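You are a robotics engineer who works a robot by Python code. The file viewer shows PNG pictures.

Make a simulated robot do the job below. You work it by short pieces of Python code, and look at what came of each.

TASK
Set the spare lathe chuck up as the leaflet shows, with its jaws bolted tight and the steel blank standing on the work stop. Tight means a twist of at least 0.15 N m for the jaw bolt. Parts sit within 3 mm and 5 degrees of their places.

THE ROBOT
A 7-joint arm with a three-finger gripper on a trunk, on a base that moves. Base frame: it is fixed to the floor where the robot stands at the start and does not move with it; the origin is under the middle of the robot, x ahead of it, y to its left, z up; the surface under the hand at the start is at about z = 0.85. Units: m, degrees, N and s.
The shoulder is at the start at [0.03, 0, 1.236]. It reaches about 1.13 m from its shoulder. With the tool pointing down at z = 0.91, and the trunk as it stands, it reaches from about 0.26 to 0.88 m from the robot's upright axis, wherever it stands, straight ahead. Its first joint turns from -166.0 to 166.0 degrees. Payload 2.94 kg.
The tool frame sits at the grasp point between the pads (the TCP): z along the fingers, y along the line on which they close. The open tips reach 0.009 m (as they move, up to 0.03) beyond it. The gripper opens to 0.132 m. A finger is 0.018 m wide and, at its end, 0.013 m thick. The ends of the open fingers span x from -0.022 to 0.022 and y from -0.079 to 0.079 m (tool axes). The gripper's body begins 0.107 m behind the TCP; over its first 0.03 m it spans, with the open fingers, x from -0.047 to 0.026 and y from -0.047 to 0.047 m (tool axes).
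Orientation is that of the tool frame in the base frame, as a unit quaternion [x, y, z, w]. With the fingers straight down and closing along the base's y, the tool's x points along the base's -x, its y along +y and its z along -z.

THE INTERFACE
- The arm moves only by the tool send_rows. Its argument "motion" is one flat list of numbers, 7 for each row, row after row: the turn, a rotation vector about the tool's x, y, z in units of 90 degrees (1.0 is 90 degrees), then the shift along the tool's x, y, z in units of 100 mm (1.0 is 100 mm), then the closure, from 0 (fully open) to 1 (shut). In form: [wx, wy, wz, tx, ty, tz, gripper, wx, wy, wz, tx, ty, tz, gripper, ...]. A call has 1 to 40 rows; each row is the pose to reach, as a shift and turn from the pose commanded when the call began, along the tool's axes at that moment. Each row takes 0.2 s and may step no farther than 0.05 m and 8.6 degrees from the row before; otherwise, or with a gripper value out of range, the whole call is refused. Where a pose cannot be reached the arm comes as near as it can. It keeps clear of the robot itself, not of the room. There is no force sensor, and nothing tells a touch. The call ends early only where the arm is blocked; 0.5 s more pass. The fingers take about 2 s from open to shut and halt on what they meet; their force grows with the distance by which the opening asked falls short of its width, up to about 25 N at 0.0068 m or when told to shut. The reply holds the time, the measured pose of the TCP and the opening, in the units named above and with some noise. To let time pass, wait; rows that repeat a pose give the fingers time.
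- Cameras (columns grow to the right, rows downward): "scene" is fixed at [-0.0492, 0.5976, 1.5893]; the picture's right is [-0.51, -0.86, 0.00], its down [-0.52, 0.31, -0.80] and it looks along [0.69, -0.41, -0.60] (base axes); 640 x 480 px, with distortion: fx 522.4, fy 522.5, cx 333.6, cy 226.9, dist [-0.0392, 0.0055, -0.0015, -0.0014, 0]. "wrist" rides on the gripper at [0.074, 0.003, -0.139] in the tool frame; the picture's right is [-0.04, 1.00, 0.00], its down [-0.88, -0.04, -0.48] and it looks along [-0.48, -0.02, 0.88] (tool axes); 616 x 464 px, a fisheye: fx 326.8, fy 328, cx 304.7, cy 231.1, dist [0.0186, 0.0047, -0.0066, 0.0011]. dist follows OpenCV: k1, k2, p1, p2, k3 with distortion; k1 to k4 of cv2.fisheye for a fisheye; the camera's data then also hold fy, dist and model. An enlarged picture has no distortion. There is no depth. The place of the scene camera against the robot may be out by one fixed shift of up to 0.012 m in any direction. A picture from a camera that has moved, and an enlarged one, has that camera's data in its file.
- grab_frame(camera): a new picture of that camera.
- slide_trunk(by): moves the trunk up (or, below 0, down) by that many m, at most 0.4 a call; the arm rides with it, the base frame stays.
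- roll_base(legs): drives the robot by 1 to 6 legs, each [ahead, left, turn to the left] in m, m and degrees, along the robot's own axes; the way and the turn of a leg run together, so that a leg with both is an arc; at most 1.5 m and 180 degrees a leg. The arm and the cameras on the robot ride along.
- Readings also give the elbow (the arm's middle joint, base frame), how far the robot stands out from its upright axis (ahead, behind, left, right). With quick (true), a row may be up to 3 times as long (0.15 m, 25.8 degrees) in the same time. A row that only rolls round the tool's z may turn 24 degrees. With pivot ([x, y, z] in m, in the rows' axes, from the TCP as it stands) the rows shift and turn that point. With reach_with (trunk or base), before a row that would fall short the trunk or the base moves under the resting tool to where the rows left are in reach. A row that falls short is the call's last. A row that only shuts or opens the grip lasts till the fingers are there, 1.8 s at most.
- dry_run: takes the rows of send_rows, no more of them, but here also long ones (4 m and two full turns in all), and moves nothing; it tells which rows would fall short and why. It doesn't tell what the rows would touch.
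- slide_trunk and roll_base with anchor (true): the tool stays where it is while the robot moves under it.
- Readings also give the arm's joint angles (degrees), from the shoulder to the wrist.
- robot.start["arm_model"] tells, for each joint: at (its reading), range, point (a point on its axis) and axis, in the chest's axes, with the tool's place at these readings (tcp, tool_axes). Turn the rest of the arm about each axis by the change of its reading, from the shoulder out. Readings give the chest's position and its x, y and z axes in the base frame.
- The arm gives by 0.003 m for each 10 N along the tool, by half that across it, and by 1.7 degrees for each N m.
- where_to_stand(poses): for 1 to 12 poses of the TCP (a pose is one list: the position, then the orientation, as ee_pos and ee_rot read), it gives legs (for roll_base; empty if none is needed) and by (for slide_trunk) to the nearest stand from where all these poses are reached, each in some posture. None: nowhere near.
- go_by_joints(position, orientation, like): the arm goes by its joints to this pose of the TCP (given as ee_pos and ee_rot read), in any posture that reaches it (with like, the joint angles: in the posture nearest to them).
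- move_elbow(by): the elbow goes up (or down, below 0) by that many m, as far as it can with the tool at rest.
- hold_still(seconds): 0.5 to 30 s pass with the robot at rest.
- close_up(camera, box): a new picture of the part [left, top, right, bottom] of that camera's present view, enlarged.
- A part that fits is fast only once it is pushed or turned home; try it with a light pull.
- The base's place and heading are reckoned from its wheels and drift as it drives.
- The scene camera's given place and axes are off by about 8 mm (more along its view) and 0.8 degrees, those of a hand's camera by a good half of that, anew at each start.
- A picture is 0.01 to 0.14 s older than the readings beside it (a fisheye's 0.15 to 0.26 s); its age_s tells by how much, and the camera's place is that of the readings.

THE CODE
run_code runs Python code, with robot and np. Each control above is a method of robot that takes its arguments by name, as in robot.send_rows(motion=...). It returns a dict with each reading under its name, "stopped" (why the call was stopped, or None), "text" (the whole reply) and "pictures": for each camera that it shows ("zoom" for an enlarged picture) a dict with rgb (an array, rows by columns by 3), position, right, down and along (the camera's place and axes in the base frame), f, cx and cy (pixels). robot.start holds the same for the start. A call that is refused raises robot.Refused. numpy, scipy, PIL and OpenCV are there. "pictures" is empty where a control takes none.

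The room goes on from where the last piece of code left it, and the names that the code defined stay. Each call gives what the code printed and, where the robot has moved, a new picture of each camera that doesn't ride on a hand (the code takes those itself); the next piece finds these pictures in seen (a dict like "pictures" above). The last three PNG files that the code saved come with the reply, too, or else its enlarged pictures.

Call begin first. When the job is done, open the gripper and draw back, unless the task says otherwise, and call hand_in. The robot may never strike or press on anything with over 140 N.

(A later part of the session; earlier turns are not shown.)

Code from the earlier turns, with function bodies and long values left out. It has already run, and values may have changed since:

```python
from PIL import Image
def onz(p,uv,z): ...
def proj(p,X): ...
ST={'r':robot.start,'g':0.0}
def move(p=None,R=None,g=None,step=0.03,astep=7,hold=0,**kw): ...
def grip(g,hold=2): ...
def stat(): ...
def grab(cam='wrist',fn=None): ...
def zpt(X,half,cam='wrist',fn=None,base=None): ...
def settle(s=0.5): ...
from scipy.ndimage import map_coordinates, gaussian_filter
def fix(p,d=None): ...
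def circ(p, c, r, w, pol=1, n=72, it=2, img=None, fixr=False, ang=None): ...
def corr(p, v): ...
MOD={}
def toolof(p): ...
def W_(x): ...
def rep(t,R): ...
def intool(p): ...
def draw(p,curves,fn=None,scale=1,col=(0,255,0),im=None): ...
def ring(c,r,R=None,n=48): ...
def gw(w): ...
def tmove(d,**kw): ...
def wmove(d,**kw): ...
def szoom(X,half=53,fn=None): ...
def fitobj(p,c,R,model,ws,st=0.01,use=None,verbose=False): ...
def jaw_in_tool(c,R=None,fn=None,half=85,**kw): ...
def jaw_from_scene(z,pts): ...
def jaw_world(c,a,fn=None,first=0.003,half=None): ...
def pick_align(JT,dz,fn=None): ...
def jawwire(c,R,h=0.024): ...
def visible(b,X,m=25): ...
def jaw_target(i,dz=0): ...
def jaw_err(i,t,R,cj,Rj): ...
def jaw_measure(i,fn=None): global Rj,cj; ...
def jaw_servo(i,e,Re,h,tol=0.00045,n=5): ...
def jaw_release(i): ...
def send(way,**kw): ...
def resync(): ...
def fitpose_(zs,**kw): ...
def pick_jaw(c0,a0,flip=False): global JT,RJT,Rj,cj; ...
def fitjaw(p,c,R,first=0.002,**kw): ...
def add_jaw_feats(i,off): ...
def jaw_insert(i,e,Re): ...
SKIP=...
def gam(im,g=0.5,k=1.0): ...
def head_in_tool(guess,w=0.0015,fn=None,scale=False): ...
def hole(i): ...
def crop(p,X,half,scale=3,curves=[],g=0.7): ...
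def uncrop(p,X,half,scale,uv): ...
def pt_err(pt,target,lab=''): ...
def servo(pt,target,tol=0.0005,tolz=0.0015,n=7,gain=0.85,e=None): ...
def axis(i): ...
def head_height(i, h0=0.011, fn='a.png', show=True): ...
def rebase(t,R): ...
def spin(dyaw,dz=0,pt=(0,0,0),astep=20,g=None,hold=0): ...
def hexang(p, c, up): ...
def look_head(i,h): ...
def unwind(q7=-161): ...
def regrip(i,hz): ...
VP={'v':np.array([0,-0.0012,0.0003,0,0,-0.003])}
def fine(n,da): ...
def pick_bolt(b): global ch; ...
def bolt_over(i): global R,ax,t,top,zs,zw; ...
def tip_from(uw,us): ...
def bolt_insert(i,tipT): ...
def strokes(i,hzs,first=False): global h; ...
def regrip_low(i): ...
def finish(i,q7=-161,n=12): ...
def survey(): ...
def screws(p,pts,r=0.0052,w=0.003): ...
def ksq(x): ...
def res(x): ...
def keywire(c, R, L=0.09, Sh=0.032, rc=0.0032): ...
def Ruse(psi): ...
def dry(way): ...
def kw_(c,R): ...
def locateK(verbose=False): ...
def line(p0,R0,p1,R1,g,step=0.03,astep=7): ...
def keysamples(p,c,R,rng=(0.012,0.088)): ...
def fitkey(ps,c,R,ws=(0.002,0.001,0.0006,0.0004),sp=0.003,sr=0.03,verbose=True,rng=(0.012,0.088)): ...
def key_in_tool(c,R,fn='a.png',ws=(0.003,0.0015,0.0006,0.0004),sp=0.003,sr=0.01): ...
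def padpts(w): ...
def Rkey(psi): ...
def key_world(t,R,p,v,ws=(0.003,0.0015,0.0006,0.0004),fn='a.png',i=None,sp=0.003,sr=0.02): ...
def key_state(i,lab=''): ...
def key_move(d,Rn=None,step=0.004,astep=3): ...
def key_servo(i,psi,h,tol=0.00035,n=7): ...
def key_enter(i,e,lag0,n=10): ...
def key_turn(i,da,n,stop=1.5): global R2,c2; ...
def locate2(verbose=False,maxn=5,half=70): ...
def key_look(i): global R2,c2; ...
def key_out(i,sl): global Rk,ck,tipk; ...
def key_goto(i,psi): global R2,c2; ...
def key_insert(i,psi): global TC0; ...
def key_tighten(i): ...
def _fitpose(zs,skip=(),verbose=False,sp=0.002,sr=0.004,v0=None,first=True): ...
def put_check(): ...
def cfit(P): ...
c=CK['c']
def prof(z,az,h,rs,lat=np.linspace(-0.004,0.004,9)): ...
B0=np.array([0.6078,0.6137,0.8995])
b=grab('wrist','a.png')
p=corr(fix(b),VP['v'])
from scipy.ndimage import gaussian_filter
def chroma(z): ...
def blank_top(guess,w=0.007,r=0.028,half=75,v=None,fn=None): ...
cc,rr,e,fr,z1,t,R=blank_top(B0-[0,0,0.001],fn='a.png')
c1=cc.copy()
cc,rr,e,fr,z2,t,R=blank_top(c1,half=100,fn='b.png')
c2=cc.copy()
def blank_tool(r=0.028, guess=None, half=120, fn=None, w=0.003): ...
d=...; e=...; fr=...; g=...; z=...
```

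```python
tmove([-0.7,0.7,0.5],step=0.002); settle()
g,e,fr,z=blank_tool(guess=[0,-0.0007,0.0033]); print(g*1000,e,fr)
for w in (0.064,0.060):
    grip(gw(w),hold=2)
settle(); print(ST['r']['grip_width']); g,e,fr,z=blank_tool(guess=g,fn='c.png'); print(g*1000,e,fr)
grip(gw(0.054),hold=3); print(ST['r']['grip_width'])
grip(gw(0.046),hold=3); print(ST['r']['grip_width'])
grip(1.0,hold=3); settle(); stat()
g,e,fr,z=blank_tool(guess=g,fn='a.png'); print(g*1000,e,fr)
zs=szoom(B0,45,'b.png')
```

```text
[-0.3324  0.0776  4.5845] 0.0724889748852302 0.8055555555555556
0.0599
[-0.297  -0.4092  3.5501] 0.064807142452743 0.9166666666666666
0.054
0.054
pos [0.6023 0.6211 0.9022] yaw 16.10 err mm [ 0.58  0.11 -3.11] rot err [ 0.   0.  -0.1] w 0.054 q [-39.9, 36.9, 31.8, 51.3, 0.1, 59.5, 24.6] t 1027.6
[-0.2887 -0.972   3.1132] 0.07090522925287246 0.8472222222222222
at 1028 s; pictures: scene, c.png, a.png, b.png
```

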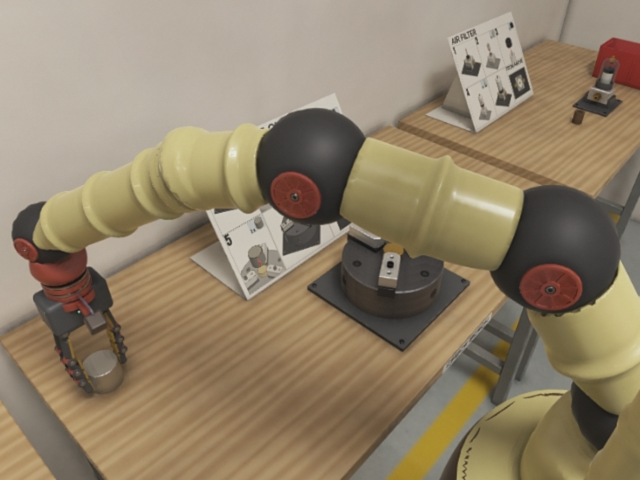

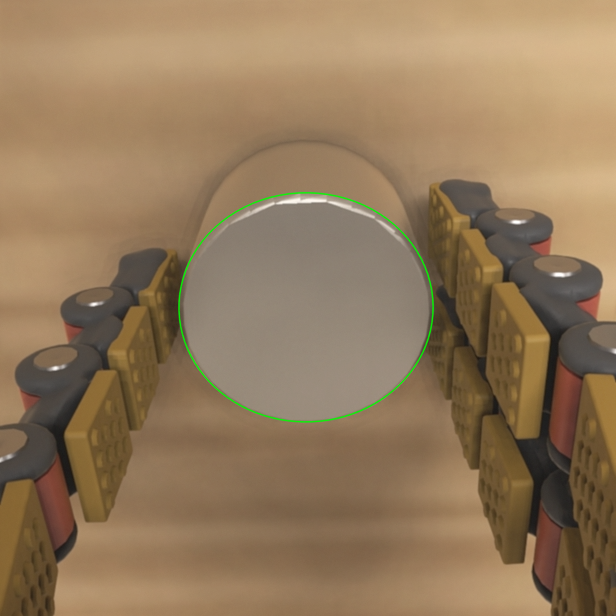

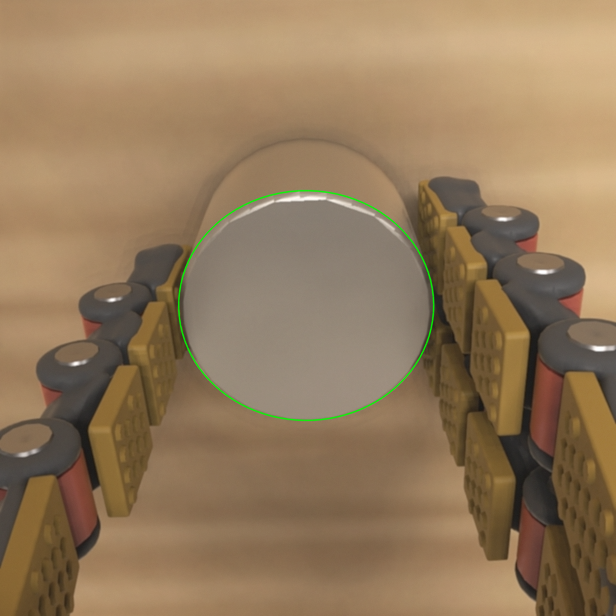

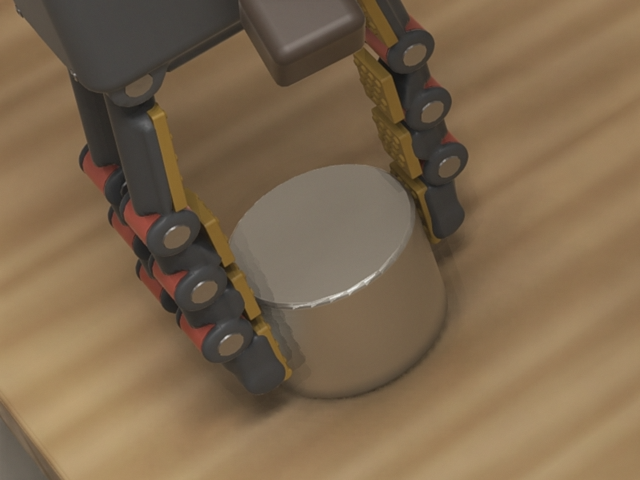

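```python
ZB0=z; G0=g.copy()
wmove([0,0,8],step=0.002); settle(1.0); stat()
g,e,fr,z=blank_tool(guess=g,fn='c.png'); print(g*1000,e,fr)
wmove([0,0,10],step=0.003); settle(2.0); stat()
g,e,fr,z=blank_tool(guess=g,fn='a.png'); print(g*1000,e,fr)
zs=szoom(B0,45,'b.png')
```

```text
pos [0.6035 0.62   0.9068] yaw 16.10 err mm [ 1.78 -0.99 -6.51] rot err [-0.02  0.11 -0.1 ] w 0.054 q [-39.9, 36.5, 31.8, 51.6, 0.0, 59.9, 24.6] t 1029.8
[-0.1974 -0.968   2.9554] 0.0685395003380318 0.8472222222222222
pos [0.6032 0.6201 0.9204] yaw 16.10 err mm [ 1.48 -0.89 -2.91] rot err [-0.02  0.11 -0.1 ] w 0.054 q [-39.9, 35.7, 31.2, 51.7, 0.0, 61.0, 24.6] t 1032.8
[-0.1486 -0.954   2.8035] 0.06309613023802285 0.8888888888888888
at 1033 s; pictures: scene, c.png, a.png, b.png
```

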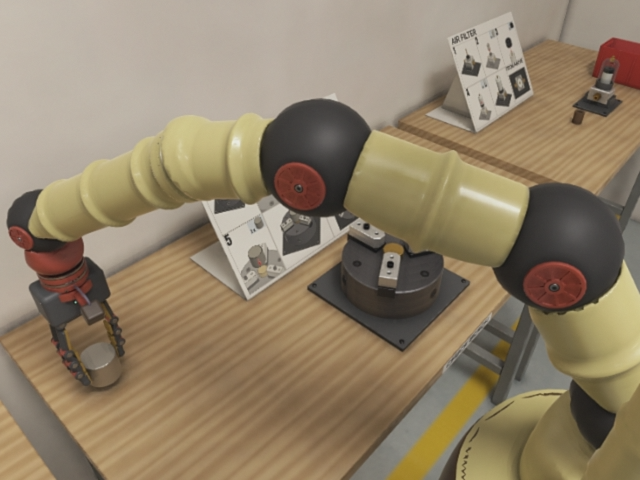

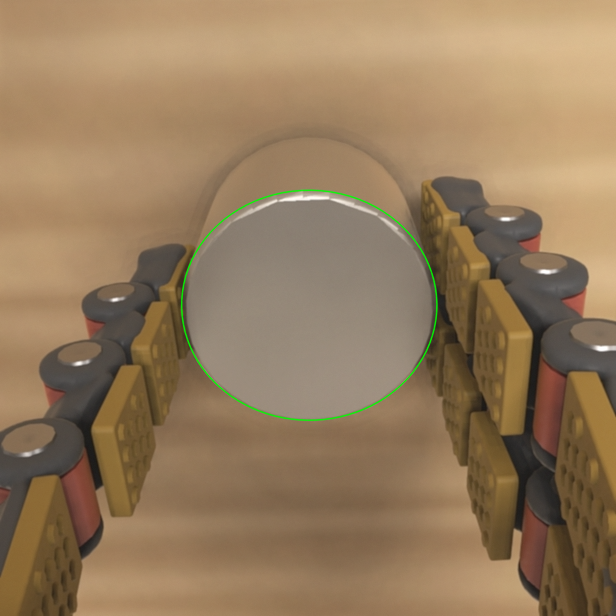

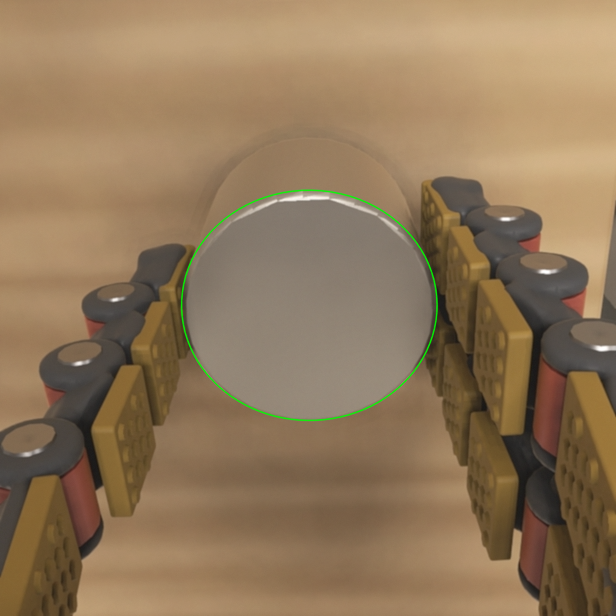

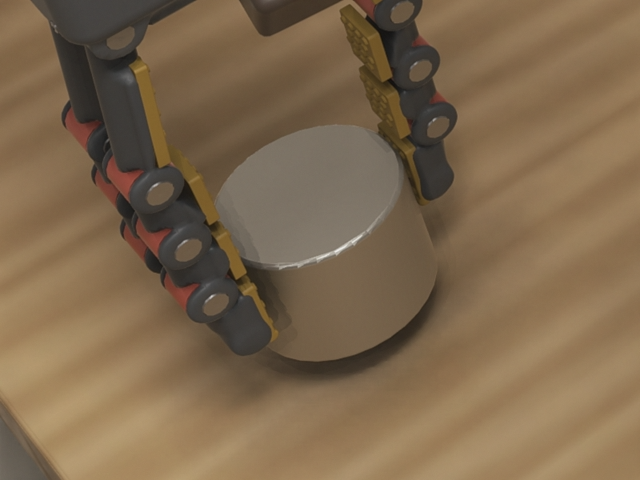

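```python
move([0.595,0.60,0.94],step=0.006)
move([0.53,0.46,0.95],step=0.012)
move([0.505,0.30,0.96],step=0.012); settle()
g,e,fr,z=blank_tool(guess=g); print(g*1000,e,fr)
move([0.505,0.28,1.06],step=0.010); settle()
g,e,fr,z=blank_tool(guess=g); print(g*1000,e,fr)
assert abs(g[2]-0.003)<0.003
move([0.5395,0.069,1.052],step=0.012); settle(1.0); stat()
g,e,fr,z=blank_tool(guess=g,fn='c.png'); print(g*1000,e,fr)
t,R,p,v=locate2(True); rep(t,R)
HB=0.045
bb=t+R.apply(g+[0,0,HB-0.001]); print('bottom rel chuck',(bb-c)*1000)
cur=[ring(W_(MOD[n][0]),MOD[n][1]) for n in MOD if n not in SKIP]
draw(p,cur,'a.png',scale=2)
zs=szoom(c+[0,0,0.07],55); draw(zs,[ring(t+R.apply(g),0.028),ring(bb,0.028)],'b.png');
```

```text
[-0.1735 -0.9795  2.7701] 0.06689106290816937 0.8194444444444444
[-0.1176 -0.9659  2.5803] 0.06523023622544599 0.7083333333333334
pos [0.5385 0.0701 1.0489] yaw 15.98 err mm [-1.   1.1 -3.1] rot err [ 0.26 -0.2   0.02] w 0.054 q [8.3, -6.4, 38.7, 90.7, -0.1, 56.6, -23.5] t 1049.8
[-0.7947 -0.8447  0.8666] 0.19768186192920467 0.625
['s0', 'ji2', 'ji1', 'ji2', 'jo0', 'sp0', 'jo1', 'jo2', 'sp2'] rms 1.74 [-0.7558 -3.5696 -0.377 ] [-0.0858  0.0815 -0.4721]
true [0.5379 0.0641 1.0504] true-cmd [-1.6  -4.86 -1.6 ] rot [-0.31 -0.06 -0.59] read-cmd [-1.   1.1 -3.1]
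bottom rel chuck [-1.3616 -0.5142 66.4102]
at 1050 s; pictures: scene, c.png, a.png, b.png
```

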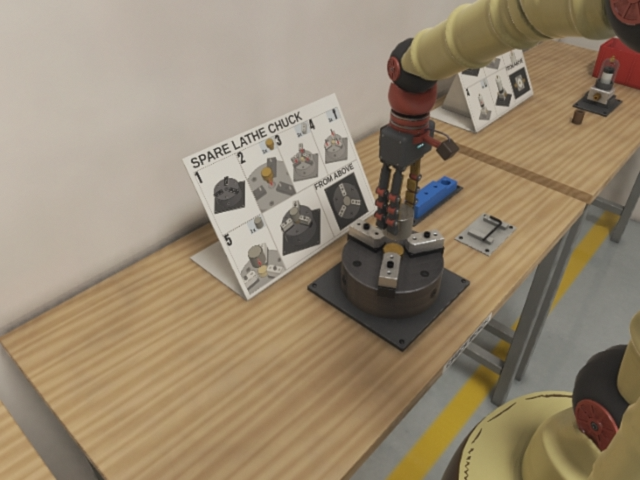

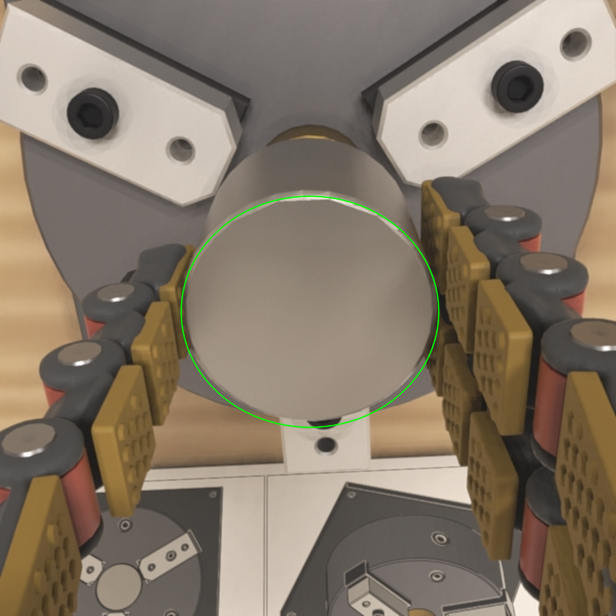

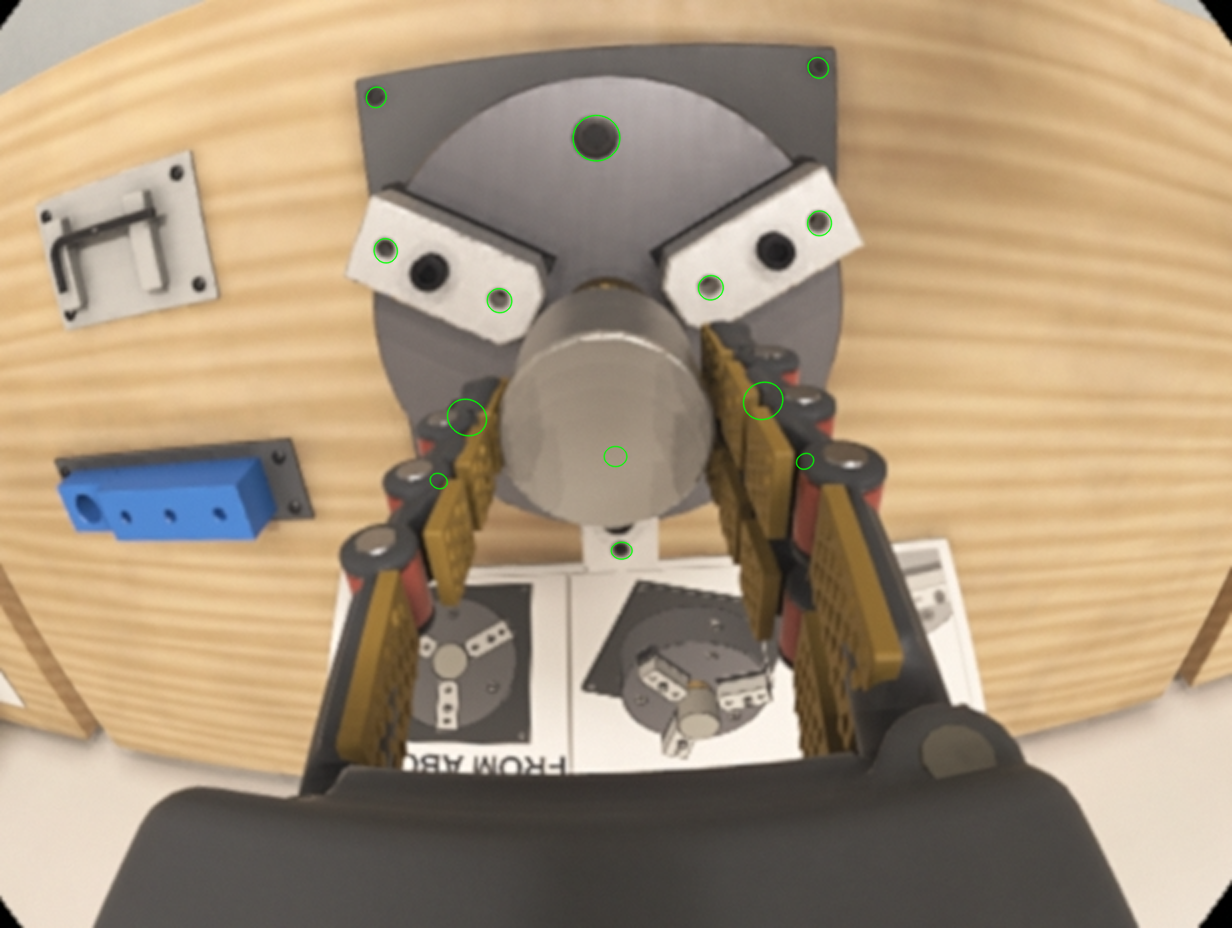

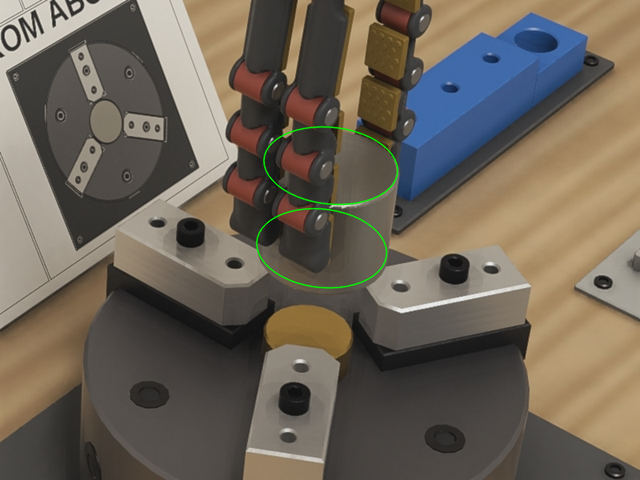

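```python
g=np.array([-0.00015,-0.00096,0.0028])
SKIP+=['ji0','s1','s2','sp1','sp3']
print({k:np.round(np.array(MOD[k][0])*1000,1) for k in MOD})
zs=szoom(c+[0,0,0.082],27)
z=corr(fix(zpt(t+R.apply(g+[0.008,0,0.01]),75,base=p)),v)
cur=[ring(t+R.apply(g),0.028,R),ring(t+R.apply(g+[0,0,0.044]),0.028,R)]
a=np.hstack([gam(zs['rgb'],0.7),draw(zs,cur,im=gam(zs['rgb'],0.7))]); Image.fromarray(a).save('a.png')
a=np.hstack([gam(z['rgb'],0.9),draw(z,cur,im=gam(z['rgb'],0.9))]); Image.fromarray(a).save('b.png')
```

```text
{'s0': array([-75. ,   0. ,   0.3]), 'h0': array([69.,  0., 10.]), 'pi0': array([43.,  0., 22.]), 'po0': array([88.,  0., 22.]), 's1': array([ 37.5, -65. ,   0.3]), 'h1': array([-34.5,  59.8,  10. ]), 'pi1': array([-21.5,  37.2,  22. ]), 'po1': array([-44. ,  76.2,  22. ]), 's2': array([37.5, 65. ,  0.3]), 'h2': array([-34.5, -59.8,  10. ]), 'pi2': array([-21.5, -37.2,  22. ]), 'po2': array([-44. , -76.2,  22. ]), 'bore': array([0., 0., 0.]), 'ji2': array([-21.5, -37.2,  34. ]), 'jo2': array([-44. , -76.2,  34. ]), 'ji0': array([43.,  0., 34.]), 'jo0': array([88.,  0., 34.]), 'sp0': array([-109. ,  109. ,  -72.1]), 'sp1': array([109. , 109. , -72.1]), 'sp2': array([-109. , -109. ,  -72.1]), 'sp3': array([ 109. , -109. ,  -72.1]), 'ji1': array([-21.5,  37.2,  34. ]), 'jo1': array([-44. ,  76.2,  34. ])}
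at 1050 s; pictures: a.png, b.png
```

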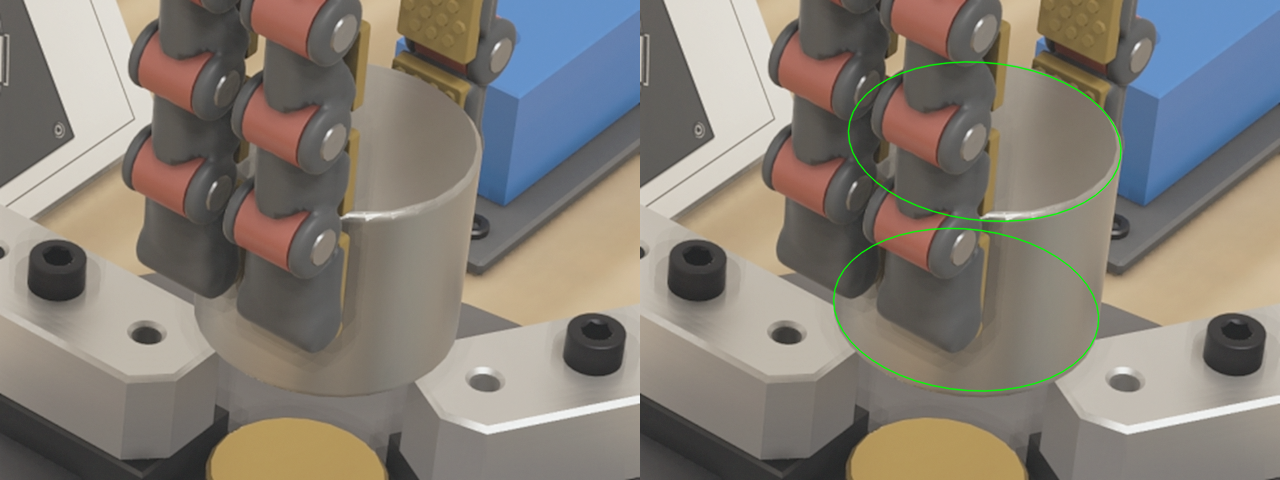

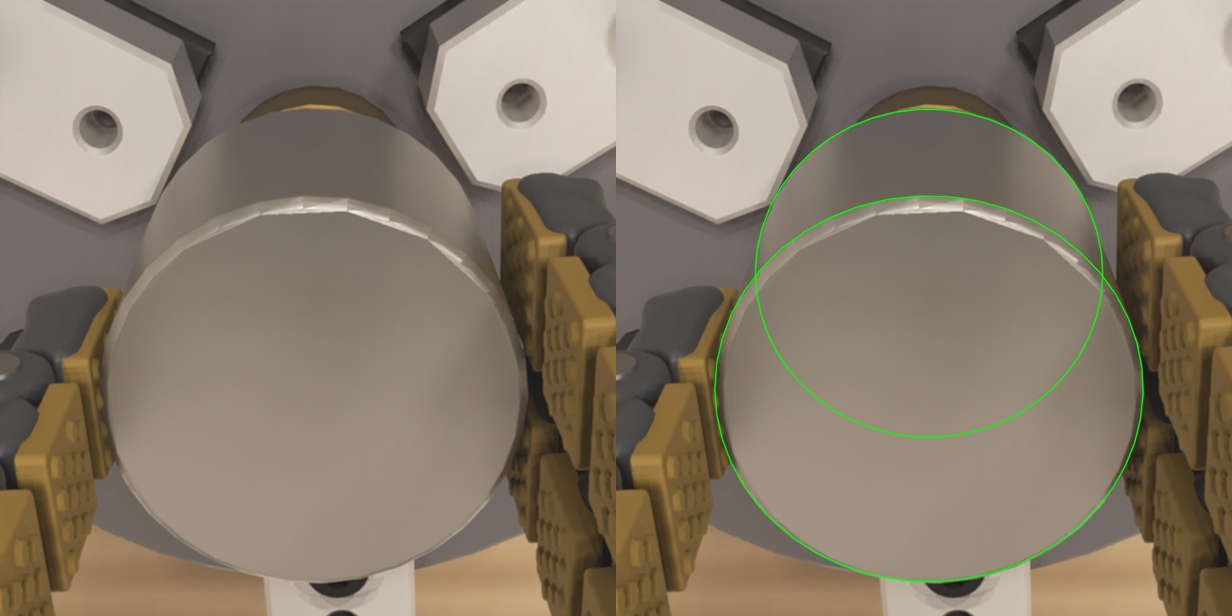

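```python
def edgepts(z,cen,r,R,angs,w):
    G=z['rgb'].astype(float); out=[]
    G=[gaussian_filter(G[...,k],0.8) for k in range(3)]
    for a in np.radians(angs):
        d=R.apply([np.cos(a),np.sin(a),0]); s=np.linspace(-w,w,41); u=proj(z,cen+d*(r+s)[:,None])
        I=np.stack([map_coordinates(Gk,[u[:,1],u[:,0]],order=1) for Gk in G],1); gr=np.linalg.norm(np.gradient(I,axis=0),axis=1)
        k=gr[2:-2].argmax()+2; out.append((a,u[k],gr[k],s[k]))
    return out
top=t+R.apply(g); bot=t+R.apply(g+[0,0,0.044])
for lab,zz_,cen,an in (('w bot',z,bot,np.arange(-60,61,10)),('w top',z,top,np.arange(0,360,15)),('s bot',zs,bot,np.arange(-30,150,10)),('s top',zs,top,np.arange(-150,40,15))):
    E=edgepts(zz_,cen,0.028,R,an,0.0015); print(lab,[(int(round(np.degrees(a))),round(float(s*1000),2),round(float(q),1)) for a,u,q,s in E])
```

```text
w bot [(-60, -0.22, 17.5), (-50, 0.38, 23.1), (-40, -0.07, 16.5), (-30, 0.0, 7.4), (-20, 0.38, 4.4), (-10, 0.15, 7.8), (0, 0.53, 19.9), (10, 0.68, 20.5), (20, 0.15, 7.7), (30, 0.08, 6.7), (40, 0.08, 15.4), (50, 0.08, 19.8), (60, 0.08, 17.3)]
w top [(0, 0.0, 19.9), (15, -1.28, 27.9), (30, -1.28, 18.6), (45, -0.9, 24.8), (60, -1.05, 8.4), (75, 0.23, 13.9), (90, 0.15, 12.9), (105, -0.75, 17.6), (120, -0.6, 12.2), (135, 0.3, 11.2), (150, 0.23, 9.9), (165, 0.08, 14.7), (180, 0.3, 24.6), (195, -0.22, 9.6), (210, 0.08, 7.6), (225, -0.45, 8.1), (240, 0.0, 13.5), (255, -0.82, 16.3), (270, -0.97, 13.5), (285, 0.23, 8.9), (300, -0.07, 14.9), (315, -0.07, 11.4), (330, -0.15, 5.9), (345, -1.35, 11.1)]
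s bot [(-30, 0.0, 4.7), (-20, 0.3, 10.3), (-10, 0.53, 12.4), (0, 0.9, 13.1), (10, 1.2, 10.3), (20, 0.98, 1.2), (30, 0.98, 1.7), (40, 0.98, 1.6), (50, 1.05, 2.0), (60, 1.05, 1.7), (70, 1.35, 1.7), (80, 1.35, 1.2), (90, 1.28, 2.1), (100, 1.2, 3.8), (110, 0.9, 8.1), (120, 0.53, 8.8), (130, 0.3, 12.3), (140, 0.98, 6.8)]
s top [(-150, 0.68, 0.2), (-135, -1.35, 0.8), (-120, -0.67, 0.4), (-105, 0.45, 8.9), (-90, 0.45, 5.9), (-75, 1.35, 5.5), (-60, 0.23, 8.9), (-45, 0.23, 13.1), (-30, 0.3, 15.2), (-15, 1.35, 14.7), (0, 0.3, 3.6), (15, -1.13, 2.0), (30, -0.67, 7.7)]
at 1050 s; pictures: none, as the robot has not moved
```

```python
PB=g+[0,0,0.0455]
e,t,R=pt_err(PB,c+[0,0,0.045])
move(ST['cp']-e,step=0.004); settle()
e,ok=servo(PB,c+[0,0,0.038],tol=0.0003,tolz=0.0012); print(e,ok)
def bview():
    t,R,p,v=locate2(); rep(t,R); print('foot',((t+R.apply(PB)-c)*1000).round(2))
    zs=szoom(t+R.apply(g+[0,0,0.03]),27)
    z=corr(fix(zpt(t+R.apply(g+[0.008,0,0.01]),75,base=p)),v)
    cur=[ring(t+R.apply(g),0.028,R),ring(t+R.apply(g+[0,0,0.0443]),0.028,R)]
    a=np.hstack([gam(zs['rgb'],0.7),draw(zs,cur,im=gam(zs['rgb'],0.7))]); Image.fromarray(a).save('a.png')
    a=np.hstack([gam(z['rgb'],0.9),draw(z,cur,im=gam(z['rgb'],0.9))]); Image.fromarray(a).save('b.png')
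    return t,R
t,R=bview()
```

```text
err [-1.98 -0.82 17.94] true-cmd [-1.64 -4.86 -1.63] n 8 w 0.054
 err [ 2.3  -1.11  6.79] true-cmd [ 0.69 -6.01 -1.84] n 8 w 0.054
 err [-0.9  -0.07  0.11] true-cmd [-0.21 -6.08 -1.74] n 8 w 0.054
 err [0.11 0.38 0.88] true-cmd [ 0.   -5.64 -0.87] n 8 w 0.054
 err [-0.62 -0.47 -0.45] true-cmd [-0.62 -6.18 -1.46] n 8 w 0.054
 err [-0.29 -0.2   0.56] true-cmd [-0.8  -6.31 -0.82] n 8 w 0.054
 err [0.14 0.08 0.5 ] true-cmd [-0.65 -6.22 -0.4 ] n 8 w 0.054
[0.0001 0.0001 0.0005] True
true [0.54   0.065  1.0258] true-cmd [-0.59 -6.18 -0.58] rot [-0.29 -0.03 -0.54] read-cmd [ 0.6 -0.2 -0.3]
foot [ 0.16  0.1  38.33]
at 1057 s; pictures: scene, a.png, b.png
```

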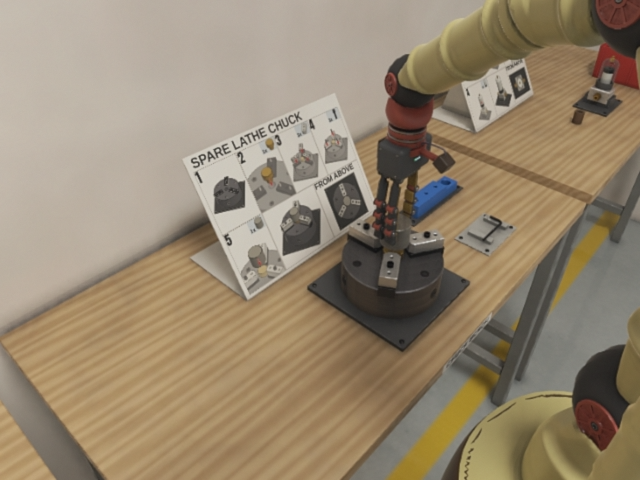

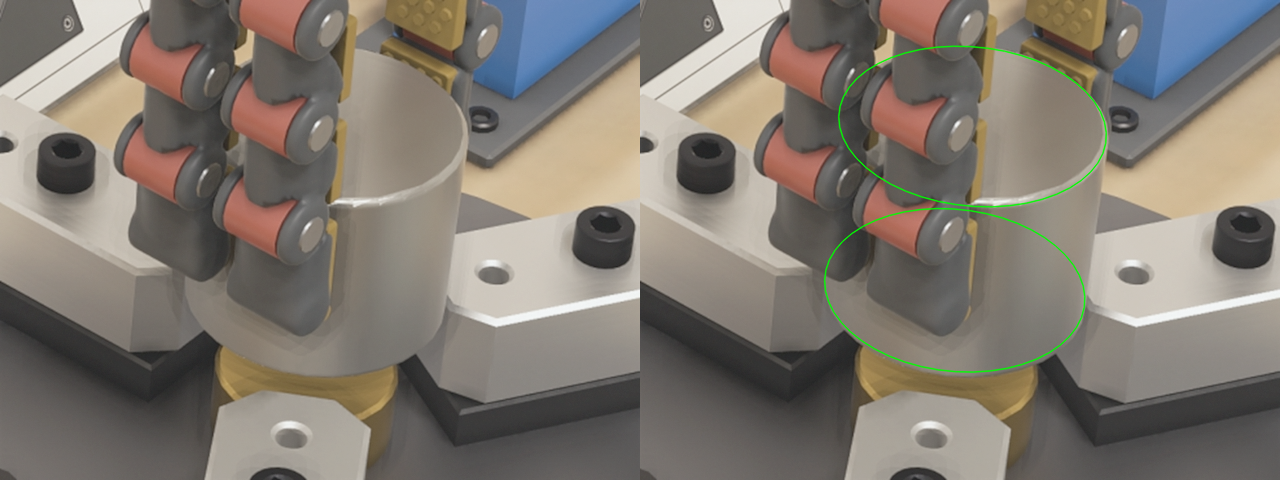

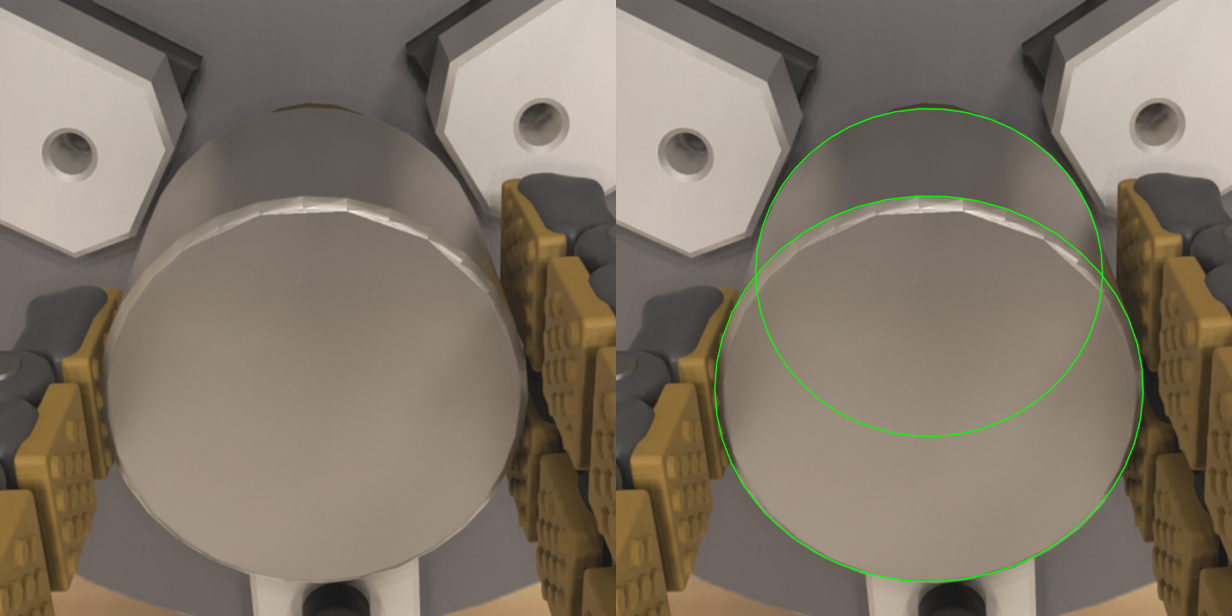

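```python
e=np.array([0.00016,0.0001,0])
for k in range(9):
    move(ST['cp']+np.r_[-0.6*e[:2],-0.0013],step=0.001); settle()
    e,t,R=pt_err(PB,c+[0,0,0.018],'k%d'%k)
    if (t-ST['cp'])[2]>0.0025: print('held up'); break
    if np.hypot(*e[:2])>0.0007 and e[2]>0.014:
        e,ok=servo(PB,c+[0,0,0.018+e[2]],tol=0.0004,tolz=0.0015,n=4,e=np.r_[e[:2],0]); 
t,R=bview()
```

```text
k0 err [ 0.85  0.57 18.42] true-cmd [ 0.14 -5.69 -1.18] n 7 w 0.054
 err [ 0.14  0.37 -0.87] true-cmd [ 0.15 -5.4  -2.05] n 7 w 0.054
k1 err [-0.41  0.49 16.77] true-cmd [-0.32 -5.04 -1.54] n 7 w 0.054
k2 err [-1.62 -0.23 14.79] true-cmd [-1.77 -5.47 -2.22] n 7 w 0.054
 err [ 0.62 -0.21 -0.12] true-cmd [-0.92 -5.63 -2.34] n 7 w 0.054
 err [ 0.52 -0.2   0.48] true-cmd [-0.49 -5.82 -1.84] n 7 w 0.054
 err [-0.29 -1.01  0.13] true-cmd [-0.86 -6.8  -1.78] n 7 w 0.054
 err [0.4  0.84 0.39] true-cmd [-0.4  -5.83 -1.4 ] n 7 w 0.054
k3 err [-0.78 -0.01 14.38] true-cmd [-1.35 -6.18 -0.91] n 7 w 0.054
 err [-0.11 -0.46  0.63] true-cmd [-1.34 -6.59 -0.28] n 7 w 0.054
 err [ 0.06  0.45 -0.71] true-cmd [-1.27 -6.12 -1.09] n 7 w 0.054
 err [0.38 0.14 0.58] true-cmd [-0.88 -6.01 -0.41] n 7 w 0.054
 err [0.09 0.03 0.14] true-cmd [-0.85 -6.04 -0.36] n 7 w 0.054
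k4 err [ 0.85  0.49 13.06] true-cmd [-0.05 -5.56 -0.52] n 7 w 0.054
k5 err [-0.26 -0.24 10.92] true-cmd [-0.65 -6.   -1.35] n 7 w 0.054
k6 err [-0.51 -0.15  9.3 ] true-cmd [-1.06 -6.05 -1.68] n 7 w 0.054
k7 err [0.32 0.26 8.61] true-cmd [-0.53 -5.71 -1.06] n 7 w 0.054
k8 err [0.06 0.3  7.01] true-cmd [-0.58 -5.52 -1.36] n 7 w 0.054
true [0.5399 0.0651 1.0125] true-cmd [-0.6  -5.6  -1.32] rot [-0.21 -0.08 -0.54] read-cmd [ 0.9  0.6 -2.3]
foot [ 0.04  0.26 25.05]
at 1077 s; pictures: scene, a.png, b.png
```

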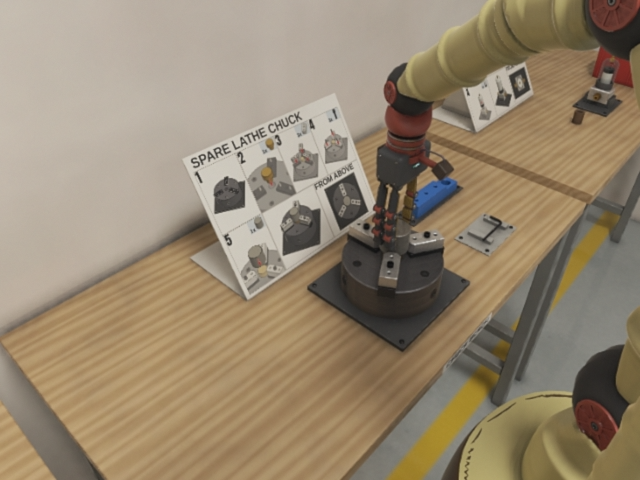

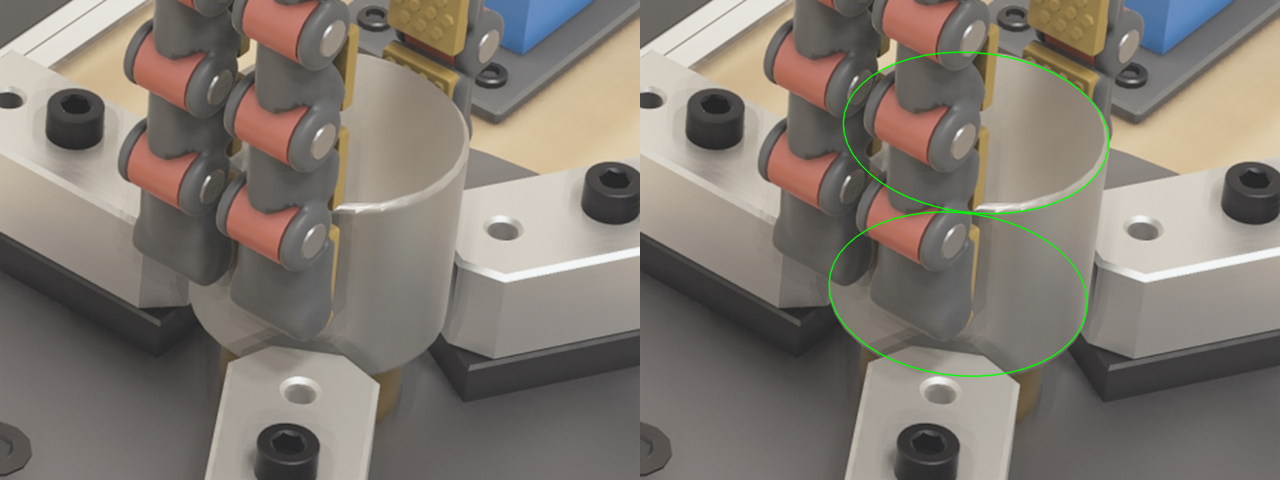

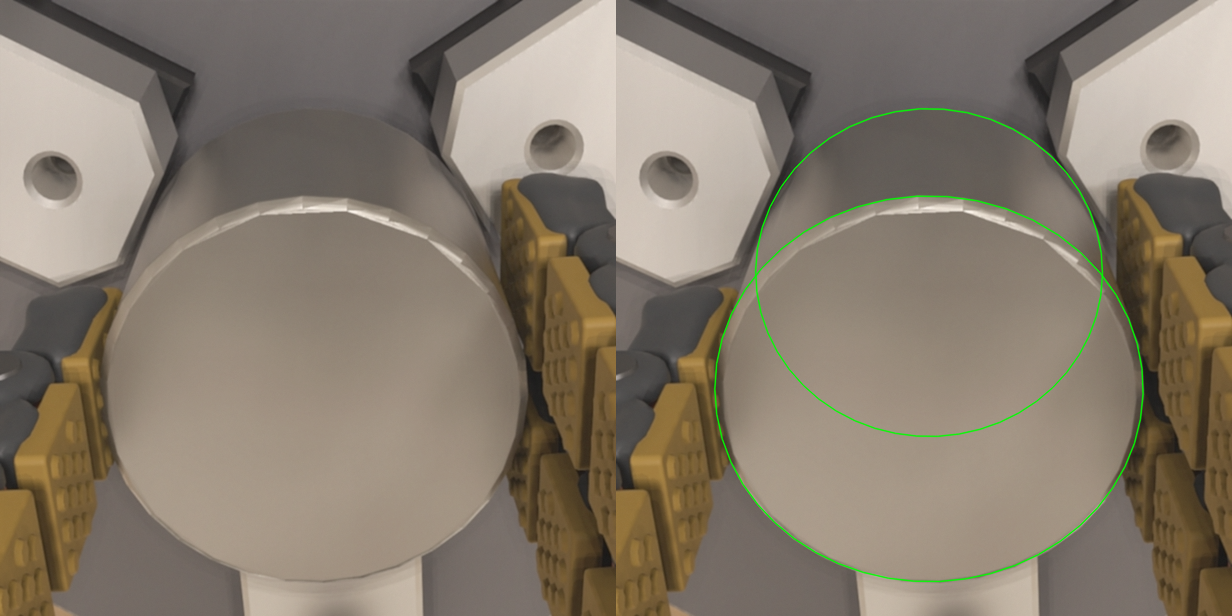

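```python
e=np.array([0.00004,0.00026,0.007])
for k in range(10):
    move(ST['cp']+np.r_[-0.4*e[:2],-0.0012],step=0.001); settle()
    e,t,R=pt_err(PB,c+[0,0,0.018],'k%d'%k)
    if (t-ST['cp'])[2]>0.0018: print('held up'); break
t,R=bview()
```

```text
k0 err [-0.46  0.36  6.35] true-cmd [-1.09 -5.38 -0.82] n 7 w 0.054
k1 err [0.54 0.76 5.11] true-cmd [-0.3  -4.82 -0.86] n 7 w 0.054
k2 err [ 0.35 -0.5   4.04] true-cmd [-0.26 -5.76 -0.74] n 7 w 0.054
k3 err [-0.4  -0.42  2.95] true-cmd [-0.87 -5.88 -0.63] n 7 w 0.054
k4 err [-0.14 -0.91  1.26] true-cmd [-0.75 -6.58 -1.11] n 7 w 0.054
k5 err [-0.03 -0.39  1.13] true-cmd [-0.62 -6.38 -0.04] n 7 w 0.054
k6 err [ 0.03 -0.42  1.04] true-cmd [-0.43 -6.67  1.07] n 7 w 0.054
k7 err [ 0.05 -0.36  1.1 ] true-cmd [-0.42 -6.74  2.33] n 6 w 0.054
held up
true [0.5401 0.0645 1.0065] true-cmd [-0.43 -6.75  2.35] rot [-0.19  0.15 -0.53] read-cmd [ 0.6 -0.5  1.7]
foot [ 0.04 -0.37 19.12]
at 1086 s; pictures: scene, a.png, b.png
```

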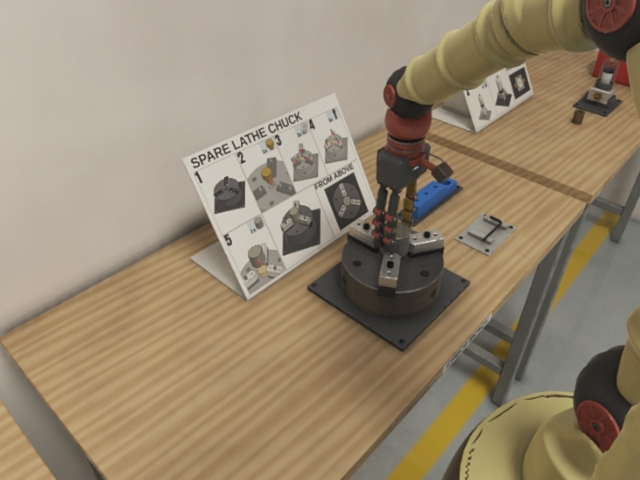

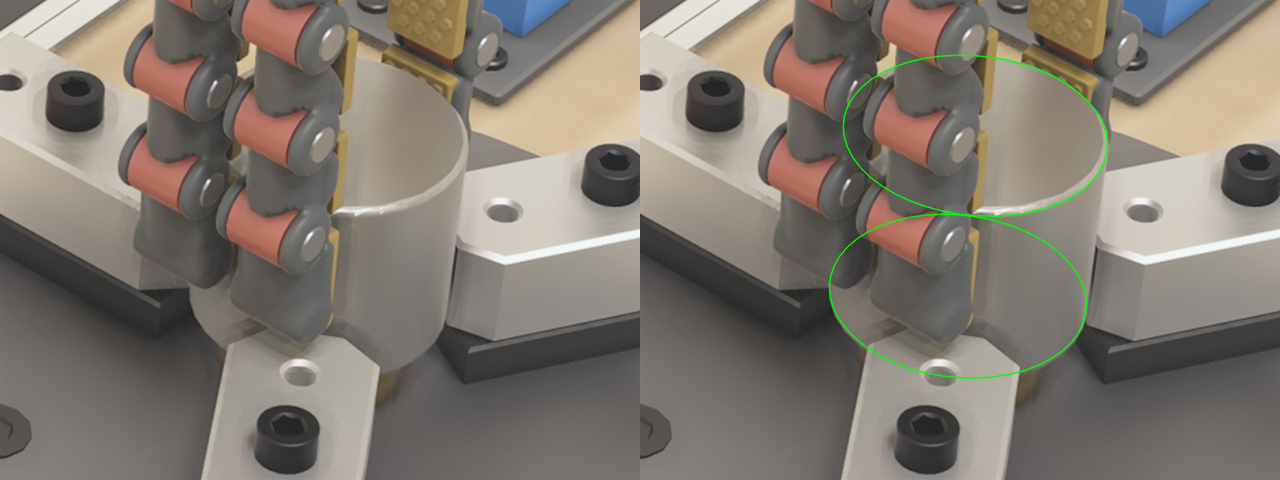

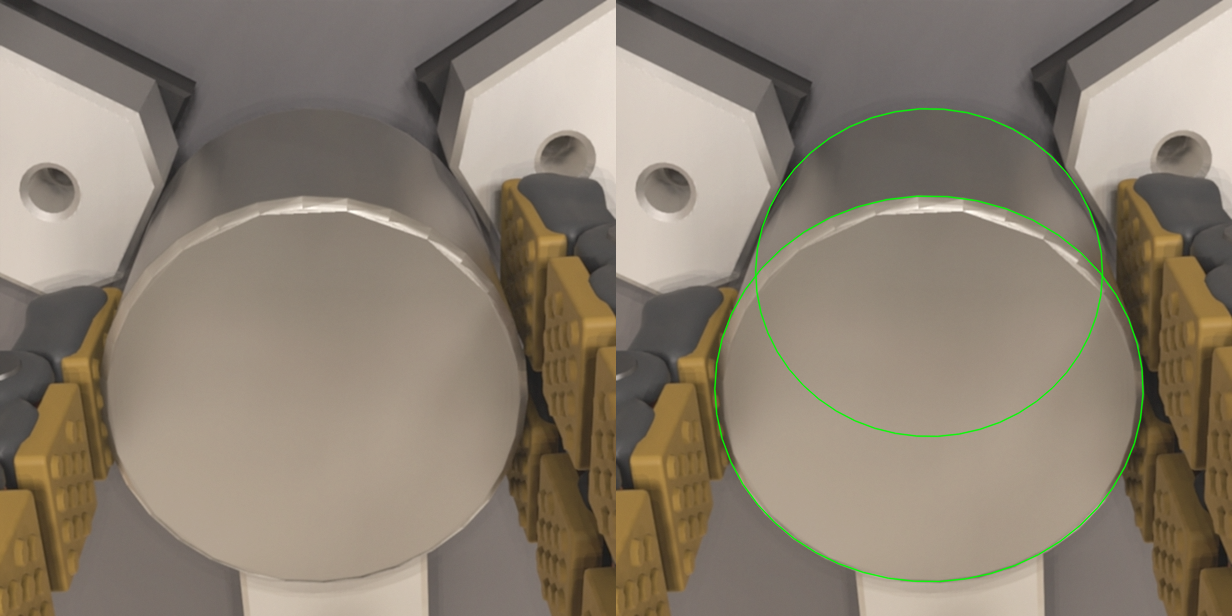

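```python
wmove([0,0.5,1.5],step=0.001); settle()
grip(gw(0.057),hold=4); settle(); stat()
grip(gw(0.070),hold=4); settle(); stat()
wmove([0,0,35],step=0.004)
wmove([0,0,25],step=0.008,g=gw(0.09)); settle(); stat()
for n in ('s1','s2'): SKIP.remove(n)
t,R,p,v=locate2(True); rep(t,R)
ct=c+[0,0,0.0648]
z=corr(fix(zpt(c+[0,0,0.05],75,base=p)),v)
cur=[ring(ct,0.028),ring(c+[0,0,0.0192],0.028)]
a=np.hstack([gam(z['rgb'],0.9),draw(z,cur,im=gam(z['rgb'],0.9))]); Image.fromarray(a).save('b.png')
zs=szoom(c+[0,0,0.04],40)
a=np.hstack([gam(zs['rgb'],0.7),draw(zs,cur,im=gam(zs['rgb'],0.7))]); Image.fromarray(a).save('a.png')
draw(p,[],'c.png',scale=2);
```

```text
pos [0.5421 0.069  1.005 ] yaw 16.10 err mm [ 1.6  -2.74 -0.7 ] rot err [ 0.02 -0.11 -0.1 ] w 0.0568 q [8.1, -4.0, 41.0, 91.2, 0.1, 51.5, -23.6] t 1088.3
pos [0.5425 0.0688 1.005 ] yaw 16.10 err mm [ 2.   -2.94 -0.7 ] rot err [ 0.02 -0.11 -0.1 ] w 0.0693 q [8.2, -4.0, 41.0, 91.1, 0.0, 51.6, -23.6] t 1090.4
pos [0.5409 0.0724 1.0638] yaw 16.10 err mm [ 0.4   0.66 -1.9 ] rot err [ 0.13 -0.1  -0.1 ] w 0.0896 q [8.0, -6.0, 37.2, 90.1, 0.0, 58.5, -23.4] t 1094.3
['s0', 'ji2', 'ji1', 's1', 'ji2', 's2', 'jo0', 'sp0', 'jo1', 'ji2', 'jo2', 'sp2'] rms 1.27 [-1.1088 -4.6593 -0.1193] [-0.122   0.0392 -0.5633]
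true [0.5406 0.0665 1.0641] true-cmd [ 0.05 -5.26 -1.57] rot [-0.12  0.09 -0.45] read-cmd [ 0.4  0.7 -1.9]
at 1094 s; pictures: scene, b.png, a.png, c.png
```

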